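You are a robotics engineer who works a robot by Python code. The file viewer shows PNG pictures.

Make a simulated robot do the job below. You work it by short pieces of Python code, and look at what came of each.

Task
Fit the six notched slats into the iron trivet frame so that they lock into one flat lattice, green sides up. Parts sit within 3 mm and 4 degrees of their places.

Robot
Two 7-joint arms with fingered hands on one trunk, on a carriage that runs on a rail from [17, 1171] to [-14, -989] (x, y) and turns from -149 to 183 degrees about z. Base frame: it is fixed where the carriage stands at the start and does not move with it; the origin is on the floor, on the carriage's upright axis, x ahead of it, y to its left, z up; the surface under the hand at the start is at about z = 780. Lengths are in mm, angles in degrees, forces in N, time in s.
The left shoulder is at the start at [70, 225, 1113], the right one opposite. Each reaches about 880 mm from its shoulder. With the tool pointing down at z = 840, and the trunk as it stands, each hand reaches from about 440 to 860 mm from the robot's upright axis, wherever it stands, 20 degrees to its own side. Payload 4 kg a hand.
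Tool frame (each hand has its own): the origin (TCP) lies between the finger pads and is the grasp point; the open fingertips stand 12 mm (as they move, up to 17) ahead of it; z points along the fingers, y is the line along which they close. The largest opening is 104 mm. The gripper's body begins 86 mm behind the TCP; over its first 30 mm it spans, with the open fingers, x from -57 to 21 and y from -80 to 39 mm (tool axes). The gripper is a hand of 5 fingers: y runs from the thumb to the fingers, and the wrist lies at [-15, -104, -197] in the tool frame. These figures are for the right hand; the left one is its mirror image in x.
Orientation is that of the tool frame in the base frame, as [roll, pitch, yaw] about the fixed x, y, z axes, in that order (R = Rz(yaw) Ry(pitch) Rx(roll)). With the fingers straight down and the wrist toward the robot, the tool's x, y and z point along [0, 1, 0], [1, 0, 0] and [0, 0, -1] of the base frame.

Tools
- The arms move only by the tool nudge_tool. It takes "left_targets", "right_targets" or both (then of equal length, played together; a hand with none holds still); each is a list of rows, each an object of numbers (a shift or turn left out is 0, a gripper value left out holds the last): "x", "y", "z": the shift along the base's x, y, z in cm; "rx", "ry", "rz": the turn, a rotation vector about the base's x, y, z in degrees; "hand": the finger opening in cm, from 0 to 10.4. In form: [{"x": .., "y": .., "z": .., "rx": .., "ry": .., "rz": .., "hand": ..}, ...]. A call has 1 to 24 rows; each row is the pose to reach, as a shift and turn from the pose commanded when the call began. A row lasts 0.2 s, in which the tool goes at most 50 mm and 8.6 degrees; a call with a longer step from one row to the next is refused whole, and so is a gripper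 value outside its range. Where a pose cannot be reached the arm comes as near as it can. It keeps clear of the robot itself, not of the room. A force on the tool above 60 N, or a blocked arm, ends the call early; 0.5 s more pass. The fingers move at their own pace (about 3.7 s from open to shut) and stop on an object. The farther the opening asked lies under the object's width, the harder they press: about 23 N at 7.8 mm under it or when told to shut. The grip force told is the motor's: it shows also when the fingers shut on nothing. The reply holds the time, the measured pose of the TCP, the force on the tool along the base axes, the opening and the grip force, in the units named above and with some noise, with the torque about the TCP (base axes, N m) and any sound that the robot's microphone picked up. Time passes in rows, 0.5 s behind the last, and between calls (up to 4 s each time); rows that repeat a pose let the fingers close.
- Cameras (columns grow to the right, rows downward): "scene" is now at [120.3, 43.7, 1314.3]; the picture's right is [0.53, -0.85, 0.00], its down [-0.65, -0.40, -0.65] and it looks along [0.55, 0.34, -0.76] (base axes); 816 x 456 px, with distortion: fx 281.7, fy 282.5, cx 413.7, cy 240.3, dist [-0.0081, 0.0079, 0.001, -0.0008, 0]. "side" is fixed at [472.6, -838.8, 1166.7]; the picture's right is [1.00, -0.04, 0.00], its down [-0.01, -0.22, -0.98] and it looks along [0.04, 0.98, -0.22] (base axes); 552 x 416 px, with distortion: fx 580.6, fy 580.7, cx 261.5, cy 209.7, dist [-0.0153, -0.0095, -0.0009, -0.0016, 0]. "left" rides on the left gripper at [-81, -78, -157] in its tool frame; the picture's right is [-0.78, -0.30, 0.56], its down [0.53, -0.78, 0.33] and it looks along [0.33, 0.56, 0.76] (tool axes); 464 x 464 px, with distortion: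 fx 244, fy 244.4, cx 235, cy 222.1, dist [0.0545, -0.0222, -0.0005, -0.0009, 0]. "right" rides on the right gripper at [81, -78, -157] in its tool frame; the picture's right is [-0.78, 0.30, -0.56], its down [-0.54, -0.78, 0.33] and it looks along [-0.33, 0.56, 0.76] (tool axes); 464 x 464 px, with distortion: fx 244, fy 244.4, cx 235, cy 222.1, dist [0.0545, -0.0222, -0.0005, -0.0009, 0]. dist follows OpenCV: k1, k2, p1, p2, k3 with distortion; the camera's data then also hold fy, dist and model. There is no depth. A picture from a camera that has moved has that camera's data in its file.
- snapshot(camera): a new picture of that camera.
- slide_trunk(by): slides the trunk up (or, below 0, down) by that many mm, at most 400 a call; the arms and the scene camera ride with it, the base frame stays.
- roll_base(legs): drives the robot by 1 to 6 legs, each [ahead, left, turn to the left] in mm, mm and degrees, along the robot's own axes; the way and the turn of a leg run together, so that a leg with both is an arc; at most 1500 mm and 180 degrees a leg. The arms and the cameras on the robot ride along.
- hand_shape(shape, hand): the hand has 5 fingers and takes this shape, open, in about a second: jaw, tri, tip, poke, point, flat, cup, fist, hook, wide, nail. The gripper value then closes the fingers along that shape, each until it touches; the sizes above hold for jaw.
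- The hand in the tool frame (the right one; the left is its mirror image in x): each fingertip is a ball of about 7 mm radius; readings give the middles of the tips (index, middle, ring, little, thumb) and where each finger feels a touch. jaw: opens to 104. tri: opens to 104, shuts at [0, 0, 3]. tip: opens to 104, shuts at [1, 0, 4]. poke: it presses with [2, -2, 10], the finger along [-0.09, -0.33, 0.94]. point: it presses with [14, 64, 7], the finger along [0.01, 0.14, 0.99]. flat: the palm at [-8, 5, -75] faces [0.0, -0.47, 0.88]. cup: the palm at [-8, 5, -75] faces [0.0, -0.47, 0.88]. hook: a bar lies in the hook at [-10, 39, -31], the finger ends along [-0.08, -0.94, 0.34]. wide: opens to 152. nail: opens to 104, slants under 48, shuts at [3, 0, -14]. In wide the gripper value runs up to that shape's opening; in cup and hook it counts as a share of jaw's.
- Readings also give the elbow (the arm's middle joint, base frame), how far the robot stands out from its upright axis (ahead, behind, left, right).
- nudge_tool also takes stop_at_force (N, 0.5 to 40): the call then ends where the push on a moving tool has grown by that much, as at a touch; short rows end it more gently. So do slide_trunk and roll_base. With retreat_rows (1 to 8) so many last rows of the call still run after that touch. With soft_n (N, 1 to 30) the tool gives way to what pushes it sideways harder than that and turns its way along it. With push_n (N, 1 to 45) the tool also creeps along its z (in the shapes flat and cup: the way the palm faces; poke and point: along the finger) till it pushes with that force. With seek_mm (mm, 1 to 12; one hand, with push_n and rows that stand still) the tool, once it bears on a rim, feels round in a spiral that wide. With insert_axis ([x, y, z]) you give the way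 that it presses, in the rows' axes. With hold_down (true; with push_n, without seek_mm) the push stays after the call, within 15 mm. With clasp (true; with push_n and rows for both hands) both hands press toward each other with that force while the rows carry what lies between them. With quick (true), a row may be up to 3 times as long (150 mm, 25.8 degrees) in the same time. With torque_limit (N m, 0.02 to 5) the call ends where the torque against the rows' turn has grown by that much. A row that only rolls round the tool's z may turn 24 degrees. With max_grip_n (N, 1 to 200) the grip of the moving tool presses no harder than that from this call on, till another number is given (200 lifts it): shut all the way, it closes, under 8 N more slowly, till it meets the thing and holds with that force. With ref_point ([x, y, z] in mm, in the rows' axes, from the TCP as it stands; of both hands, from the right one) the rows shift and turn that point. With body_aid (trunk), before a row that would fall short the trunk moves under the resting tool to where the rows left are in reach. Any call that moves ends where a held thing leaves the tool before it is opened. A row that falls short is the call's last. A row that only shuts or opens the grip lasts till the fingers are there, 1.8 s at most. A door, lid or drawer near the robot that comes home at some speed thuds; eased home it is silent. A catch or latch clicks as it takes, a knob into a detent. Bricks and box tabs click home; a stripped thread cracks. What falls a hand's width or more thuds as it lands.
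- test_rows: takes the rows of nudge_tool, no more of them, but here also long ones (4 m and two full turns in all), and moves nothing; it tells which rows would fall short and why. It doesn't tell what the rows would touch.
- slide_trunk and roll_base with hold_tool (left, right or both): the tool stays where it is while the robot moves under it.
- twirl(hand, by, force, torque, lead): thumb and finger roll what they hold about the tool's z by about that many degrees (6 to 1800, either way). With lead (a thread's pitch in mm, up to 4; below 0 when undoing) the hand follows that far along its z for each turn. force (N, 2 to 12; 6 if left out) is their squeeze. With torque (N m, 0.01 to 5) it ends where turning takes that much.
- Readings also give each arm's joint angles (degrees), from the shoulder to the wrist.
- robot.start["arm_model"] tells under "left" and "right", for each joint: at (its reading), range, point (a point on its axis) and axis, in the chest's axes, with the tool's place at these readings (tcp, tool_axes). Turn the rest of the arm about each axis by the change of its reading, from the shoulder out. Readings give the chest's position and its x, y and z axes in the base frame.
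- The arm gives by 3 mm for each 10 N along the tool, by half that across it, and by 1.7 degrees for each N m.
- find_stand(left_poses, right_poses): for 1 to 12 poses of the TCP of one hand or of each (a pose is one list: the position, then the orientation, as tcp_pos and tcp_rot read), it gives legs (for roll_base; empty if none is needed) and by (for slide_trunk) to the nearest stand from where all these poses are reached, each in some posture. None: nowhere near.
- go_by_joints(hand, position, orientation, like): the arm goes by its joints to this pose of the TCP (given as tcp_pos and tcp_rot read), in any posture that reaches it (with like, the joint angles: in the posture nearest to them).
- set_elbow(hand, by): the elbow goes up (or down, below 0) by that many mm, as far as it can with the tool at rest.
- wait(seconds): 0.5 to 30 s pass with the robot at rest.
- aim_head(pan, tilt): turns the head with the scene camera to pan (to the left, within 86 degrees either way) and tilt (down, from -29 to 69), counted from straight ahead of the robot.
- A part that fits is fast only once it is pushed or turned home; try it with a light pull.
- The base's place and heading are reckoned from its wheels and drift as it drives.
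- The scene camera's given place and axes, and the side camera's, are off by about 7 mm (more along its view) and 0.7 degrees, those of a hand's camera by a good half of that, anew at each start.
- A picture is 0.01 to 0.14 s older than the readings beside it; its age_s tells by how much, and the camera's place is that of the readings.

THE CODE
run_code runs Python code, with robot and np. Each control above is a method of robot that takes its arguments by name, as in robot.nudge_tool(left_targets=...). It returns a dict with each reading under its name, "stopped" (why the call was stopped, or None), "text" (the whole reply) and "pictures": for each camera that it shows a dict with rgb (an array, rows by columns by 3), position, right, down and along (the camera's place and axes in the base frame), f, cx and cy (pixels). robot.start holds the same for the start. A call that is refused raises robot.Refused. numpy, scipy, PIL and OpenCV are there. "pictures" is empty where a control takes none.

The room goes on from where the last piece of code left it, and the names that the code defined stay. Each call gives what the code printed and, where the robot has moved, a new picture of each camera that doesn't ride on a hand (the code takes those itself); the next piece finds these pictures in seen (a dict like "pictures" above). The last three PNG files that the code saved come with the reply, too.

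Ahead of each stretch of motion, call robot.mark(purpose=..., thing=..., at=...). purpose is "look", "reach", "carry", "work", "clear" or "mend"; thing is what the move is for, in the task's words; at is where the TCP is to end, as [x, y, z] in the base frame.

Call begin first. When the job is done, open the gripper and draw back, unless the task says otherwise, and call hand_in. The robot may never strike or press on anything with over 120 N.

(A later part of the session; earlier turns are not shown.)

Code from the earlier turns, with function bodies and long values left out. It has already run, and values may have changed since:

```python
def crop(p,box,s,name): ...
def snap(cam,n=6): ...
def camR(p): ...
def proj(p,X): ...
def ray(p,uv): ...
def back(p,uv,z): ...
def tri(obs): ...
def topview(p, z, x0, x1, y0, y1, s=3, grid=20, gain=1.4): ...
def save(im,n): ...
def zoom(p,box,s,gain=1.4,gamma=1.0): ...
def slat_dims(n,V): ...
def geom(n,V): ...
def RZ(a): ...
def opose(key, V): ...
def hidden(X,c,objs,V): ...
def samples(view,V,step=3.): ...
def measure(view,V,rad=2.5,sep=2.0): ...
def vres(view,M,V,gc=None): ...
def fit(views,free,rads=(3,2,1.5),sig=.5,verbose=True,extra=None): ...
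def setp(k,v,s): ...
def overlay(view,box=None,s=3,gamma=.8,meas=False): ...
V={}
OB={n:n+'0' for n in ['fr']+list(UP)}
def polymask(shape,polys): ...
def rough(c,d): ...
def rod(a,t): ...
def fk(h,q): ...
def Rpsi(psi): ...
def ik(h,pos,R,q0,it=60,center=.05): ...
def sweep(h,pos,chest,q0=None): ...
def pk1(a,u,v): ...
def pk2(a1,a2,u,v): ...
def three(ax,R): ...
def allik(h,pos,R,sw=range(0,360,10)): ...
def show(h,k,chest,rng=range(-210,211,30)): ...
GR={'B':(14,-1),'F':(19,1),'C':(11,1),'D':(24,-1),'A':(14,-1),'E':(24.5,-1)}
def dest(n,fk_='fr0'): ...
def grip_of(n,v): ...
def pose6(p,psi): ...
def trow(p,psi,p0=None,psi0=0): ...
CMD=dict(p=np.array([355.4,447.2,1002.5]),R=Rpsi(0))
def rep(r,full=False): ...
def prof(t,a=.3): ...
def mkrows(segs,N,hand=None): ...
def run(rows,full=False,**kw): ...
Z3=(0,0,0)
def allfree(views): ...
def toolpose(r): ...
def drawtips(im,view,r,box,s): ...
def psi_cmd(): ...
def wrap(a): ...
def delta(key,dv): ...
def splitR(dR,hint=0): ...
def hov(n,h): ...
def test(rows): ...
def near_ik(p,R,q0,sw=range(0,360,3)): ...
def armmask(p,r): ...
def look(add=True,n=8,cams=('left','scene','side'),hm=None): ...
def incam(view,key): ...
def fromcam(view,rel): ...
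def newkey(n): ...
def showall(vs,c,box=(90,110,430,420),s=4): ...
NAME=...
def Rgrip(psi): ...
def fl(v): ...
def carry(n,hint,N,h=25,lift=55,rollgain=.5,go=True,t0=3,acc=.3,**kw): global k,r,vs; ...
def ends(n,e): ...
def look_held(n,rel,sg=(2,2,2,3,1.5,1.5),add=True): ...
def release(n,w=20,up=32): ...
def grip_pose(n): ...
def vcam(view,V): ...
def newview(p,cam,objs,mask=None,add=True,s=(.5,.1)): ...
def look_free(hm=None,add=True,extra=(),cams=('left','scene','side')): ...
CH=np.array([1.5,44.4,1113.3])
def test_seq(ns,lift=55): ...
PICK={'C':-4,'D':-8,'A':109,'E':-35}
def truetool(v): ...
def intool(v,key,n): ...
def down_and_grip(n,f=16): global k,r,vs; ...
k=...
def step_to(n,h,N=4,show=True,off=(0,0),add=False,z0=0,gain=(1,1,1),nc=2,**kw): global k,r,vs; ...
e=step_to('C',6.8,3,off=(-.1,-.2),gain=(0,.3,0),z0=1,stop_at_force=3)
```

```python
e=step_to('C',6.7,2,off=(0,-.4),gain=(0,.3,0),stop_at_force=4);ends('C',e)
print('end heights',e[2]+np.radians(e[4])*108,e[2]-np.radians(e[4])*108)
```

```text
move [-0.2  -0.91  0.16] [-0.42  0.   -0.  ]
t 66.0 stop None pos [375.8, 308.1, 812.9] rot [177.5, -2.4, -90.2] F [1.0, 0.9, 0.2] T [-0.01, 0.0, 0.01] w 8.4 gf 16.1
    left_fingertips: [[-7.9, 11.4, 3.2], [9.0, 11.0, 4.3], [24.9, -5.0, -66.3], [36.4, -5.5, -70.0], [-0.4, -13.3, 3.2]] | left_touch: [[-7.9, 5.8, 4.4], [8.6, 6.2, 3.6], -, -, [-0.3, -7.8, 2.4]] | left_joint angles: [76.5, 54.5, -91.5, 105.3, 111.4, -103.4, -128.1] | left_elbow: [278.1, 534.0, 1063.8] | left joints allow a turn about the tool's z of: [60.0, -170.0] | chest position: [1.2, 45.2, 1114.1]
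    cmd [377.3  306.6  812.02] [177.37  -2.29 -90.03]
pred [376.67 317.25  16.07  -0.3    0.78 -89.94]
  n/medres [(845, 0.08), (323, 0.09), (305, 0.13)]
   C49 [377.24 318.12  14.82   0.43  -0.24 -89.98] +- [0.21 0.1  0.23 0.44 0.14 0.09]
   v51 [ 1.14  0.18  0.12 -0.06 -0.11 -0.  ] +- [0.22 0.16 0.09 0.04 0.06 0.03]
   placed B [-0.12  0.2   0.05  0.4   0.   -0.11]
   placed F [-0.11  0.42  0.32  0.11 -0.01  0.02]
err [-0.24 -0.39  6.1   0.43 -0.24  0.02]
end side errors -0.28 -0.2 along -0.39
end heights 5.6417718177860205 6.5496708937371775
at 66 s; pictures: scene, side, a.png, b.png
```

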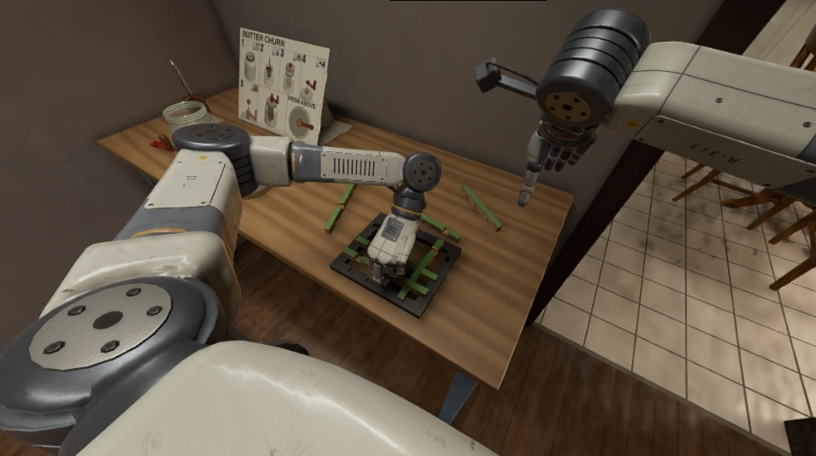

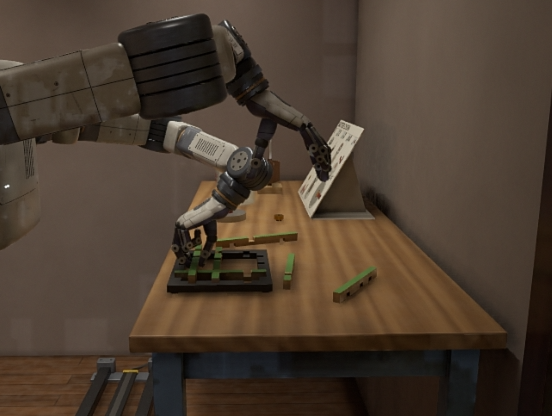

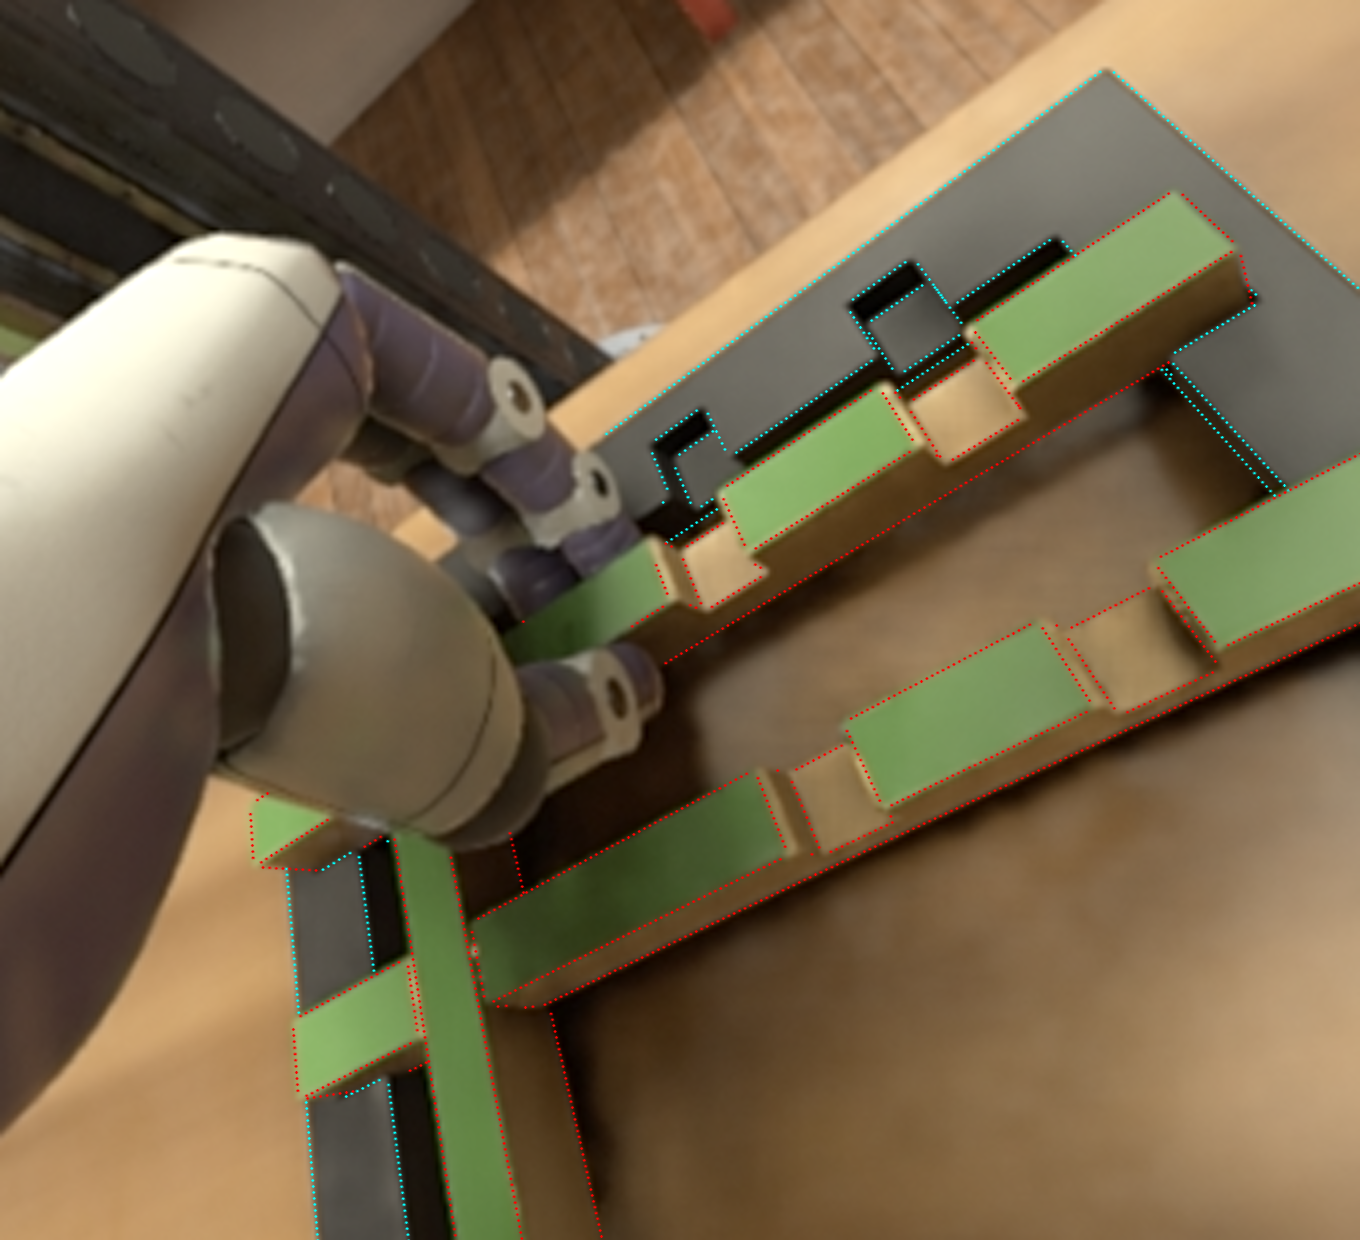

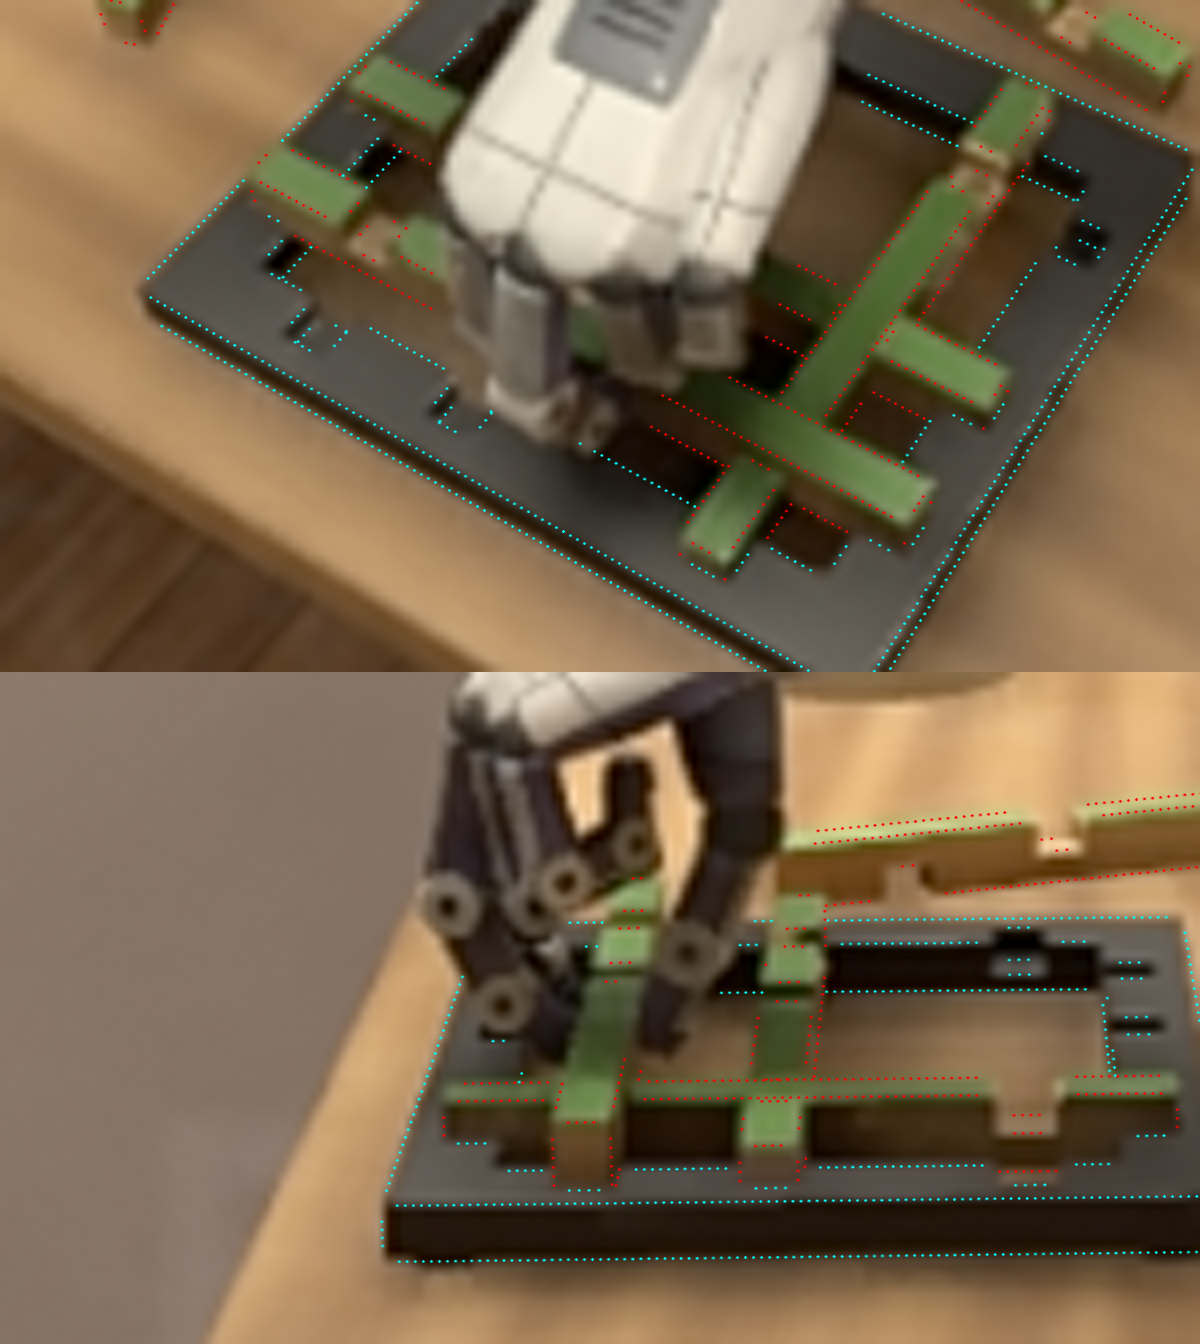

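```python
def press(n):
    robot.mark(purpose='work',thing=NAME[n],at=fl(CMD['p']-[0,0,V[k][2]-8.9]))
    e=step_to(n,-2.2,5,gain=(.5,.5,0),stop_at_force=6,add=True);ends(n,e);return e
e=press('C')
```

```text
move [ 0.3   0.35 -8.32] [ 0.12  0.21 -0.  ]
t 67.2 stop None pos [375.8, 307.0, 807.4] rot [177.0, -2.0, -90.1] F [-0.6, 2.0, 3.8] T [0.02, 0.03, 0.02] w 8.4 gf 16.2
    left_fingertips: [[-7.9, 11.4, 3.2], [9.0, 11.0, 4.3], [24.9, -5.0, -66.3], [36.4, -5.5, -70.0], [-0.4, -13.3, 3.2]] | left_touch: [[-8.2, 6.6, 3.5], [8.9, 6.2, 3.7], -, -, [0.4, -8.2, 3.2]] | left_joint angles: [75.9, 53.8, -91.8, 104.4, 110.7, -103.3, -128.2] | left_elbow: [279.0, 532.7, 1060.3] | left joints allow a turn about the tool's z of: [60.0, -180.0] | chest position: [0.8, 45.3, 1114.2]
    cmd [377.16 307.24 803.39] [177.15  -2.17 -90.02]
pred [377.06 317.99   8.87   0.1    0.19 -89.94]
  n/medres [(898, 0.07), (313, 0.09), (300, 0.14)]
   C52 [377.88 318.2    8.89  -0.04   0.16 -90.08] +- [0.19 0.11 0.26 0.36 0.16 0.11]
   v53 [ 0.45  0.74 -0.19  0.02 -0.02 -0.11] +- [0.21 0.15 0.09 0.04 0.06 0.03]
   placed B [-0.18  0.12  0.04  0.37 -0.03 -0.11]
   placed F [-0.06  0.28  0.27  0.1  -0.01  0.05]
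err [ 0.41 -0.31  0.16 -0.04  0.16 -0.08]
end side errors 0.55 0.27 along -0.31
at 67 s; pictures: scene, side, a.png, b.png
```

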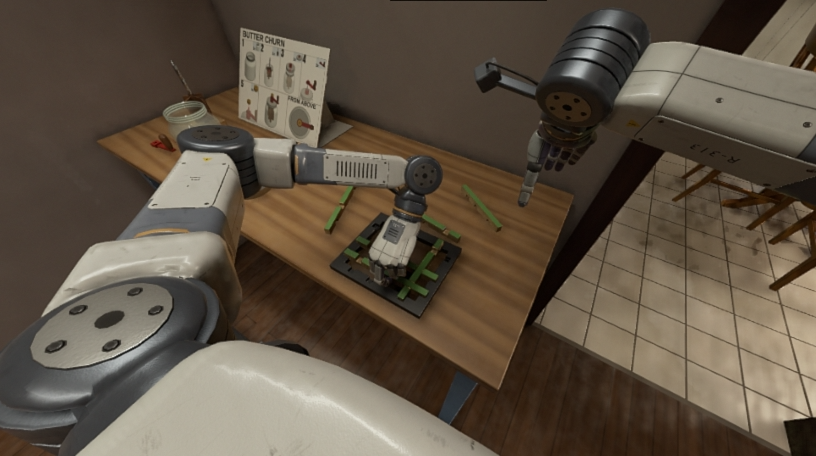

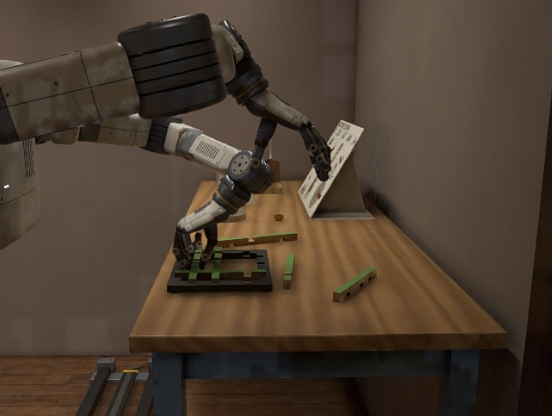

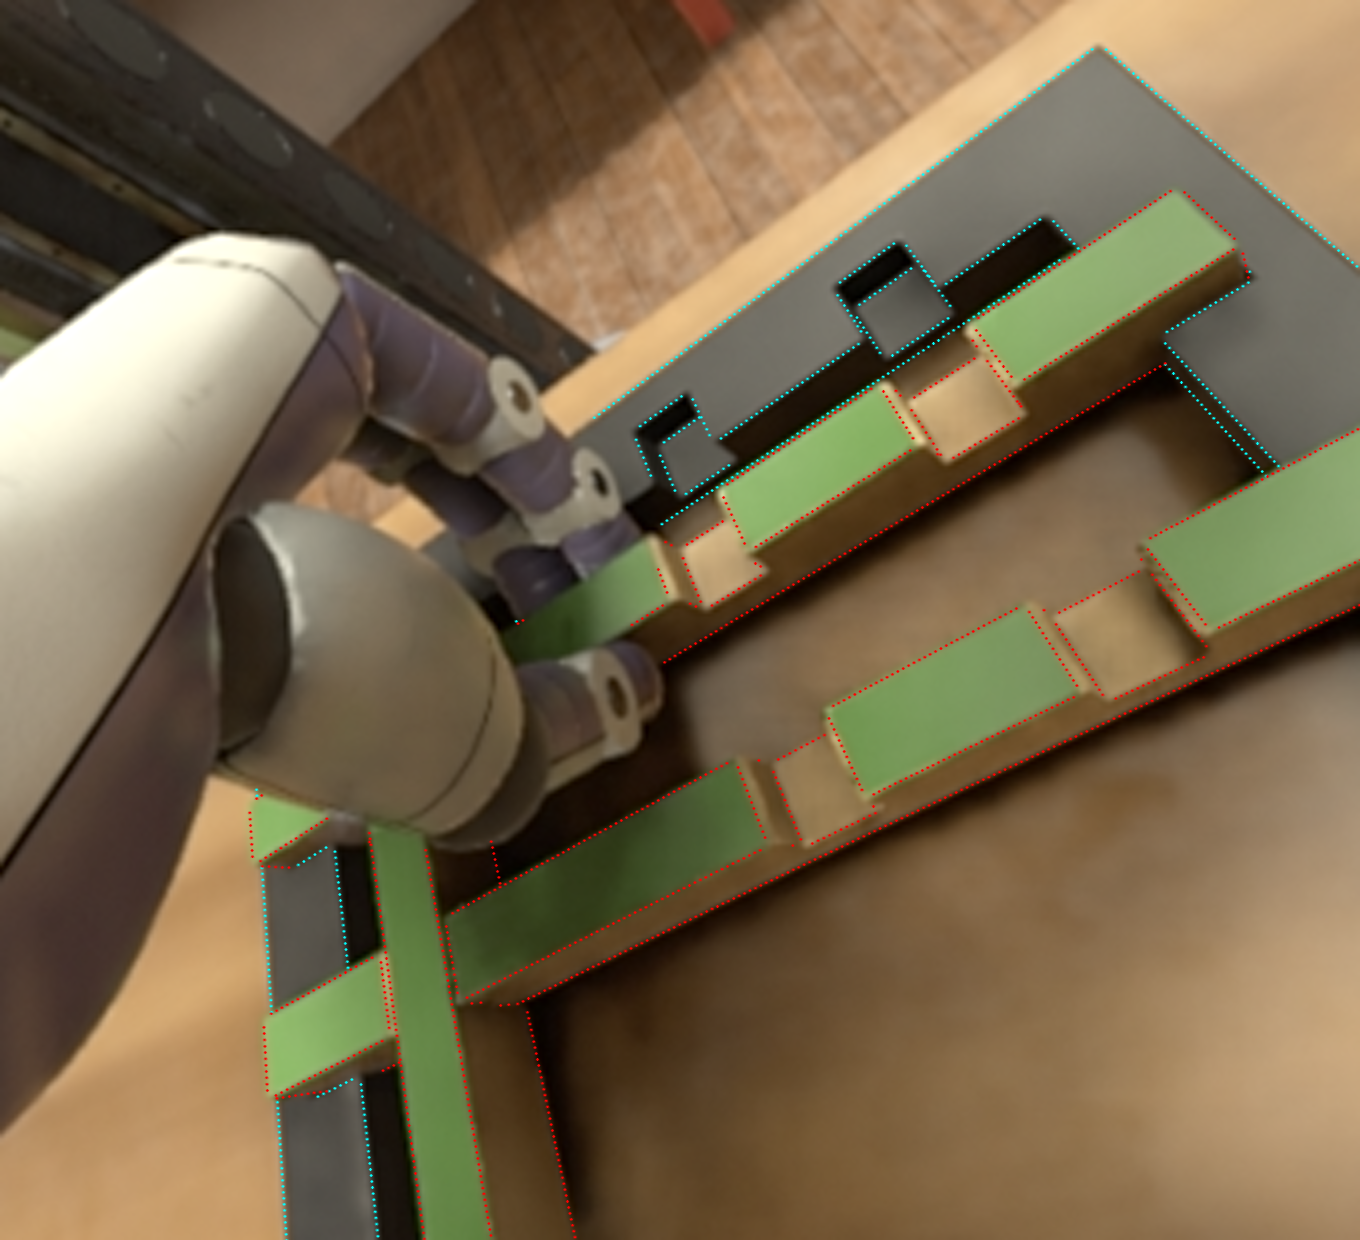

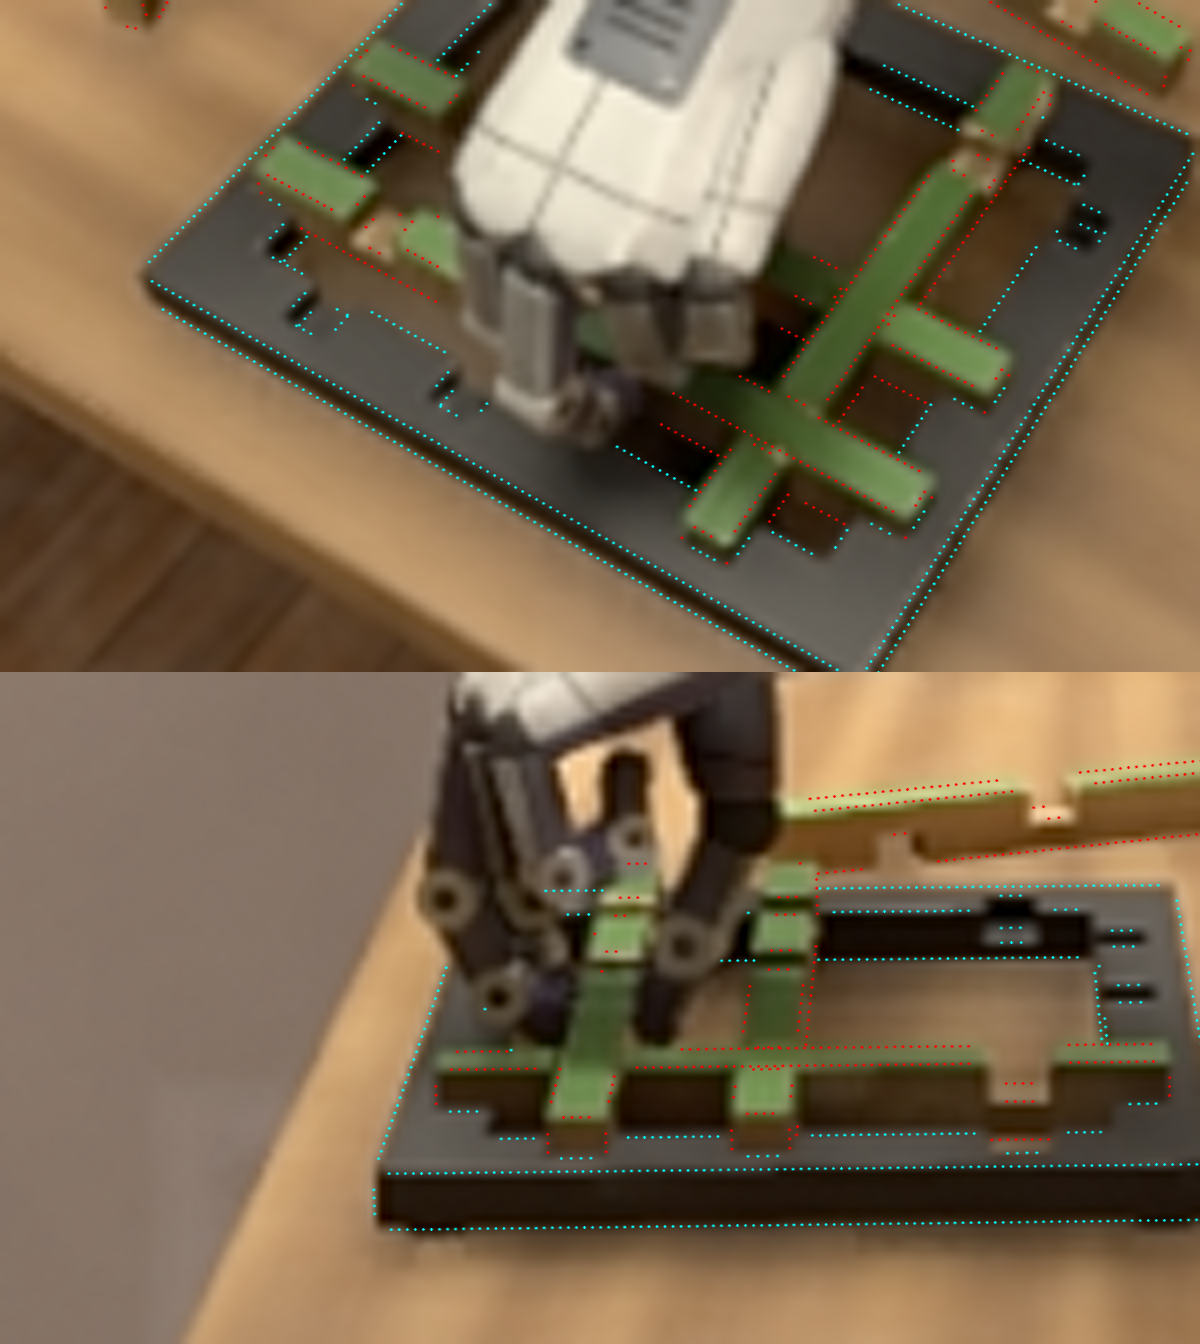

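```python
r=release('C',w=17.5)
vs=look_free();CMD['p']=truetool(vs[0])[0]
PSI=[-180]
print('ahead');GR['D']=(21,-1);PICK['D']=-8;test_seq('D')
print('reverse');GR['D']=(20,1);PICK['D']=-187;test_seq('D')
p,psi=grip_pose('D');o=[x for x in allik('left',p-CH,Rgrip(psi),range(0,360,5)) if x[1][5]<0]
print(p,psi,max(o,key=lambda x:x[0]) if o else None)
```

```text
t 70.6 stop None pos [378.1, 306.7, 837.4] rot [177.2, -2.0, -90.1] F [-0.7, 0.7, -0.5] T [0.03, -0.01, 0.01] w 17.9 gf 0.1
    left_fingertips: [[-8.7, 15.5, 3.8], [8.2, 15.5, 4.1], [24.9, -7.2, -54.6], [36.0, -7.9, -62.7], [0.2, -16.0, 3.0]] | left_joint angles: [78.3, 54.6, -89.5, 106.0, 113.8, -106.4, -126.0] | left_elbow: [280.5, 534.9, 1072.3] | left joints allow a turn about the tool's z of: [60.0, -160.0] | chest position: [1.2, 45.2, 1114.1]
    cmd [377.16 307.24 836.89] [177.15  -2.17 -90.02]
  n/medres [(877, 0.08), (332, 0.09), (325, 0.13)]
   v55 [ 0.76  0.67  1.01  0.06 -0.07 -0.03] +- [0.21 0.18 0.11 0.05 0.06 0.03]
   placed B [-0.11  0.08  0.03  0.42 -0.02 -0.09]
   placed F [0.05 0.27 0.36 0.2  0.06 0.13]
   placed C [ 0.4  -0.33  0.21 -0.13  0.12 -0.05]
ahead
left hand would fall short: row 5, 6, 7, 8 (row 5: joint 6, 7 at its end (1 is at the shoulder); short by 25.0 mm and 104.0 degrees; another posture of the arm reaches the last pose; with body_aid the robot looks for a place from which the rows are in reach)
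reverse
every row is in reach
[570.22 290.07 797.78] -186.9427721083274 (np.float64(7.9806321830272395), array([  90.09,   19.06, -121.  ,   47.03,  123.17, -105.88, -164.02]), array([396.93, 319.82,  -9.75]))
at 71 s; pictures: scene, side
```

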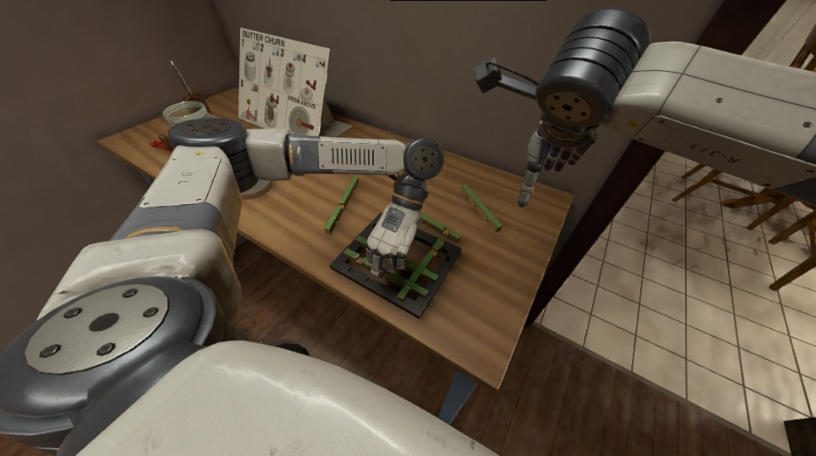

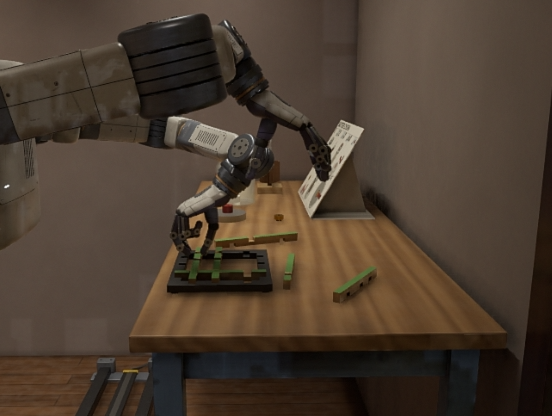

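```python
def reach(n,N,hint,up=15,acc=.3,go=True):
    global vs,r
    p,psi=grip_pose(n);d=p+[0,0,28]-CMD['p'];tl,a=splitR(Rgrip(psi)@CMD['R'].T,hint);print(d,tl,a)
    segs=[(Z3,tl,0,N-2),([0,0,up],Z3,0,4),([d[0],d[1],0],(0,0,a),0,N-1,acc),([0,0,d[2]-up],Z3,N-5,N)]
    rows=mkrows(segs,N,hand=24)
    if test((rows+[dict(rows[-1],z=rows[-1]['z']-2.8)])[-24:]) and go:
        robot.mark(purpose='reach',thing=NAME[n],at=fl(p))
        r=run(rows);vs=look_free();showall(vs,CMD['p'])
reach('D',10,0,up=5)
```

```text
[191.68 -16.2  -11.67] [ 2.17 -0.45  0.  ] -6.909515173052682
every row is in reach
t 73.0 stop None pos [569.5, 291.1, 826.0] rot [177.5, 0.0, -97.0] F [0.2, 0.2, -0.4] T [0.02, 0.03, -0.01] w 23.5 gf 0.1
    left_fingertips: [[-8.8, 19.7, 4.0], [9.7, 18.8, 3.2], [24.9, -7.2, -54.6], [36.3, -7.8, -62.3], [-0.6, -20.2, 2.8]] | left_joint angles: [85.6, 22.8, -101.8, 49.5, 109.2, -114.3, -159.1] | left_elbow: [387.7, 380.4, 1089.5] | left joints allow a turn about the tool's z of: [10.0, -320.0] | chest position: [0.6, 45.9, 1117.6]
    cmd [570.22 290.07 825.78] [177.6    0.   -96.94]
  n/medres [(698, 0.12), (410, 0.08), (327, 0.13)]
   v57 [-0.28  0.44  0.67  0.11 -0.07 -0.12] +- [0.18 0.12 0.07 0.02 0.04 0.02]
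   placed B [-0.42  0.04 -0.01 -0.96 -0.03 -0.13]
   placed F [ 0.05  0.21  0.4   0.78 -0.05  0.12]
   placed C [ 0.19 -0.37 -0.22 -0.99  0.02 -0.06]
at 73 s; pictures: scene, side, a.png, b.png
```

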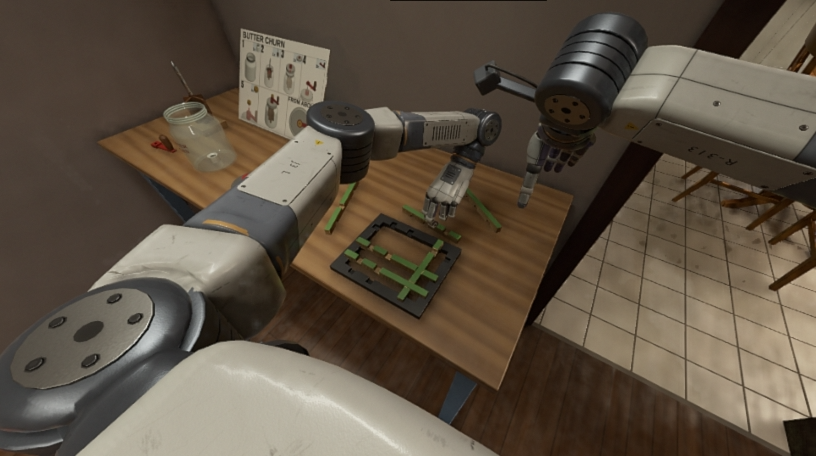

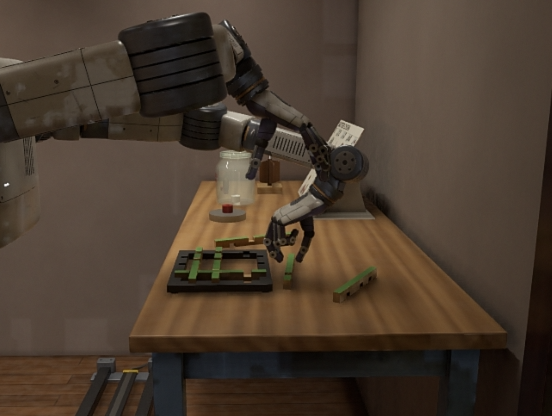

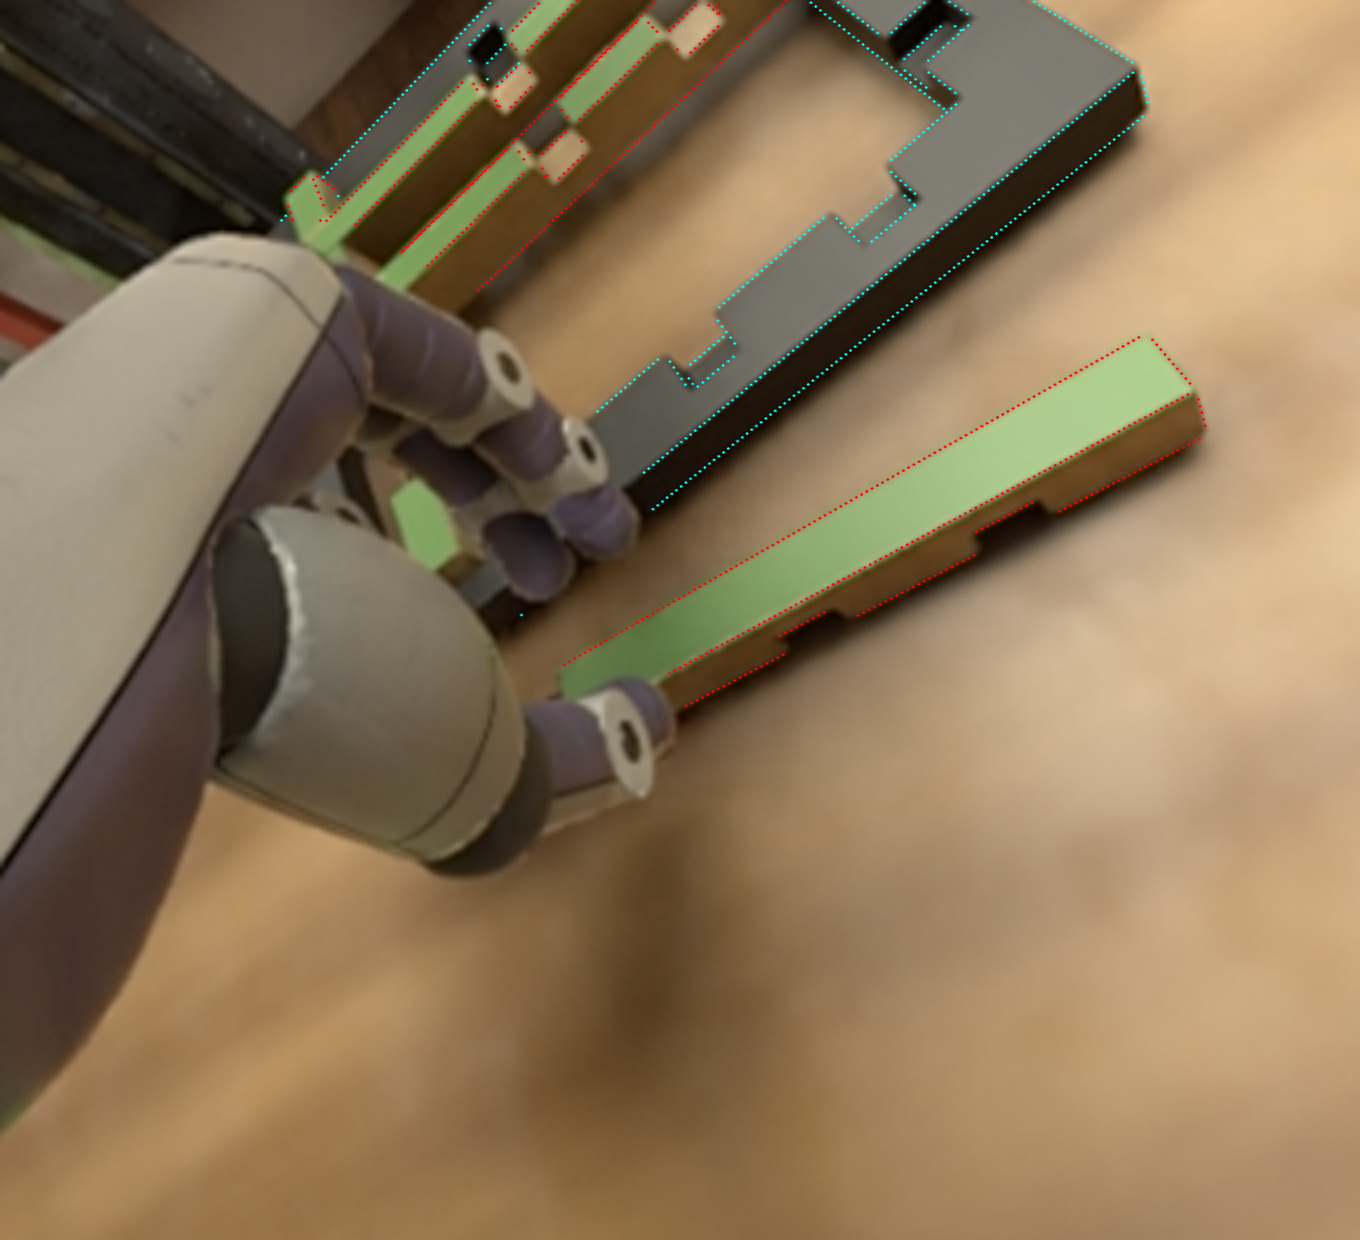

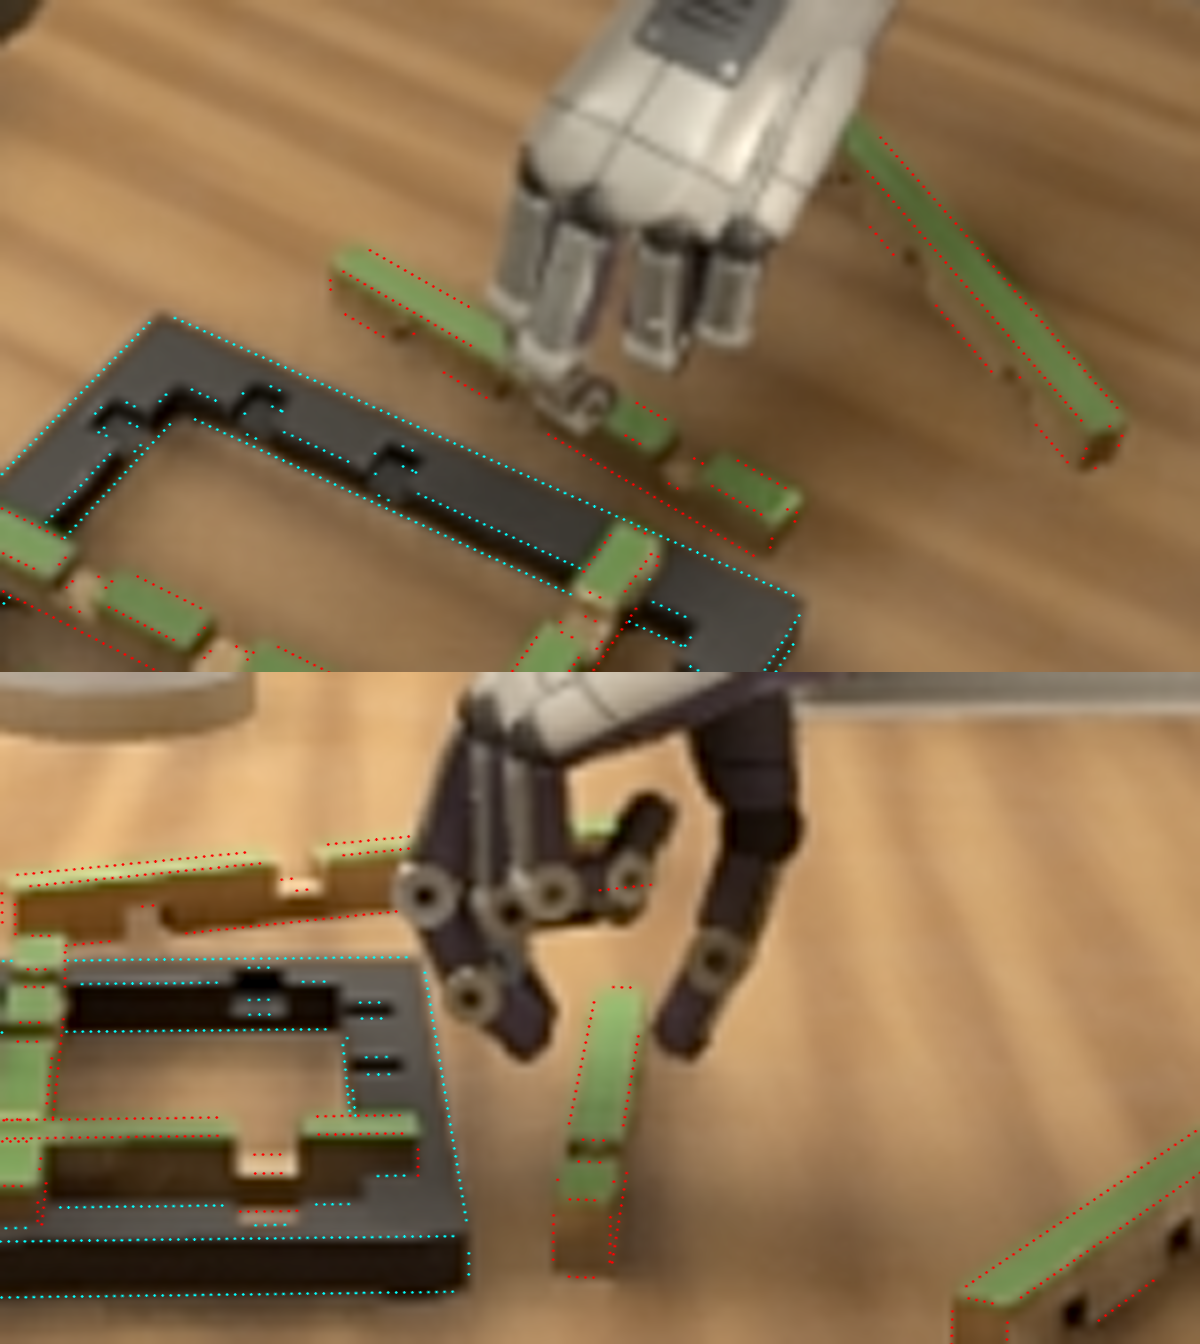

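```python
def grip_pose(n):
    p,psi=grip_of(n,V[OB[n]]);psi+=1.2
    return p+RZ(psi)@[-.6,0,0.6],psi
down_and_grip('D')
```

```text
[ -1.01  -0.6  -28.06] [-0.  0.  0.]
t 74.4 stop None pos [566.1, 289.3, 797.6] rot [177.5, 0.0, -97.0] F [0.8, 0.1, 1.9] T [0.0, 0.08, -0.02] w 24.0 gf 0.0
    left_fingertips: [[-8.8, 19.7, 4.0], [9.7, 18.8, 3.2], [24.9, -7.2, -54.6], [36.3, -7.8, -62.3], [-0.6, -20.2, 2.8]] | left_touch: [-, [9.0, 36.1, 0.9], -, -, -] | left_joint angles: [84.4, 22.0, -104.8, 48.5, 110.3, -111.3, -160.2] | left_elbow: [392.3, 377.7, 1078.8] | left joints allow a turn about the tool's z of: [10.0, -310.0] | chest position: [0.6, 44.8, 1112.7]
    cmd [569.63 290.14 797.78] [177.6    0.   -96.94]
t 75.9 stop None pos [566.1, 290.1, 797.6] rot [177.6, 0.1, -96.9] F [0.3, -0.3, -0.2] T [-0.01, 0.01, 0.02] w 9.3 gf 15.5
    left_mean force: [0.09, 0.18, 0.41] | left_fingertips: [[-8.8, 9.7, 4.4], [9.7, 12.3, 3.9], [25.1, -7.2, -61.2], [34.9, -7.9, -67.2], [0.8, -13.0, 2.5]] | left_touch: [[-9.1, 5.1, 4.3], [9.0, 7.4, 3.4], -, -, [0.7, -7.6, 2.7]] | left_joint angles: [84.3, 22.0, -104.8, 48.6, 110.3, -111.2, -160.1] | left_elbow: [392.3, 377.7, 1078.8] | left joints allow a turn about the tool's z of: [10.0, -310.0] | chest position: [0.8, 45.0, 1112.8]
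    cmd [569.63 290.14 797.78] [177.6    0.   -96.94]
was [571.87 310.01   0.     0.     0.   -98.14]
  n/medres [(676, 0.08), (391, 0.1), (310, 0.14)]
   D61 [ 572.48  309.99    0.09    0.03   -0.21 -101.1 ] +- [0.19 0.15 0.23 0.34 0.21 0.13]
   v59 [-0.34  0.41  0.06  0.1  -0.05 -0.05] +- [0.25 0.16 0.21 0.04 0.05 0.04]
   v60 [ 0.   -0.15  0.21 -0.02  0.01 -0.04] +- [0.44 0.44 0.37 0.04 0.04 0.06]
in tool [-0.61 -0.41  3.21]
at 76 s; pictures: scene, side, a.png, b.png
```

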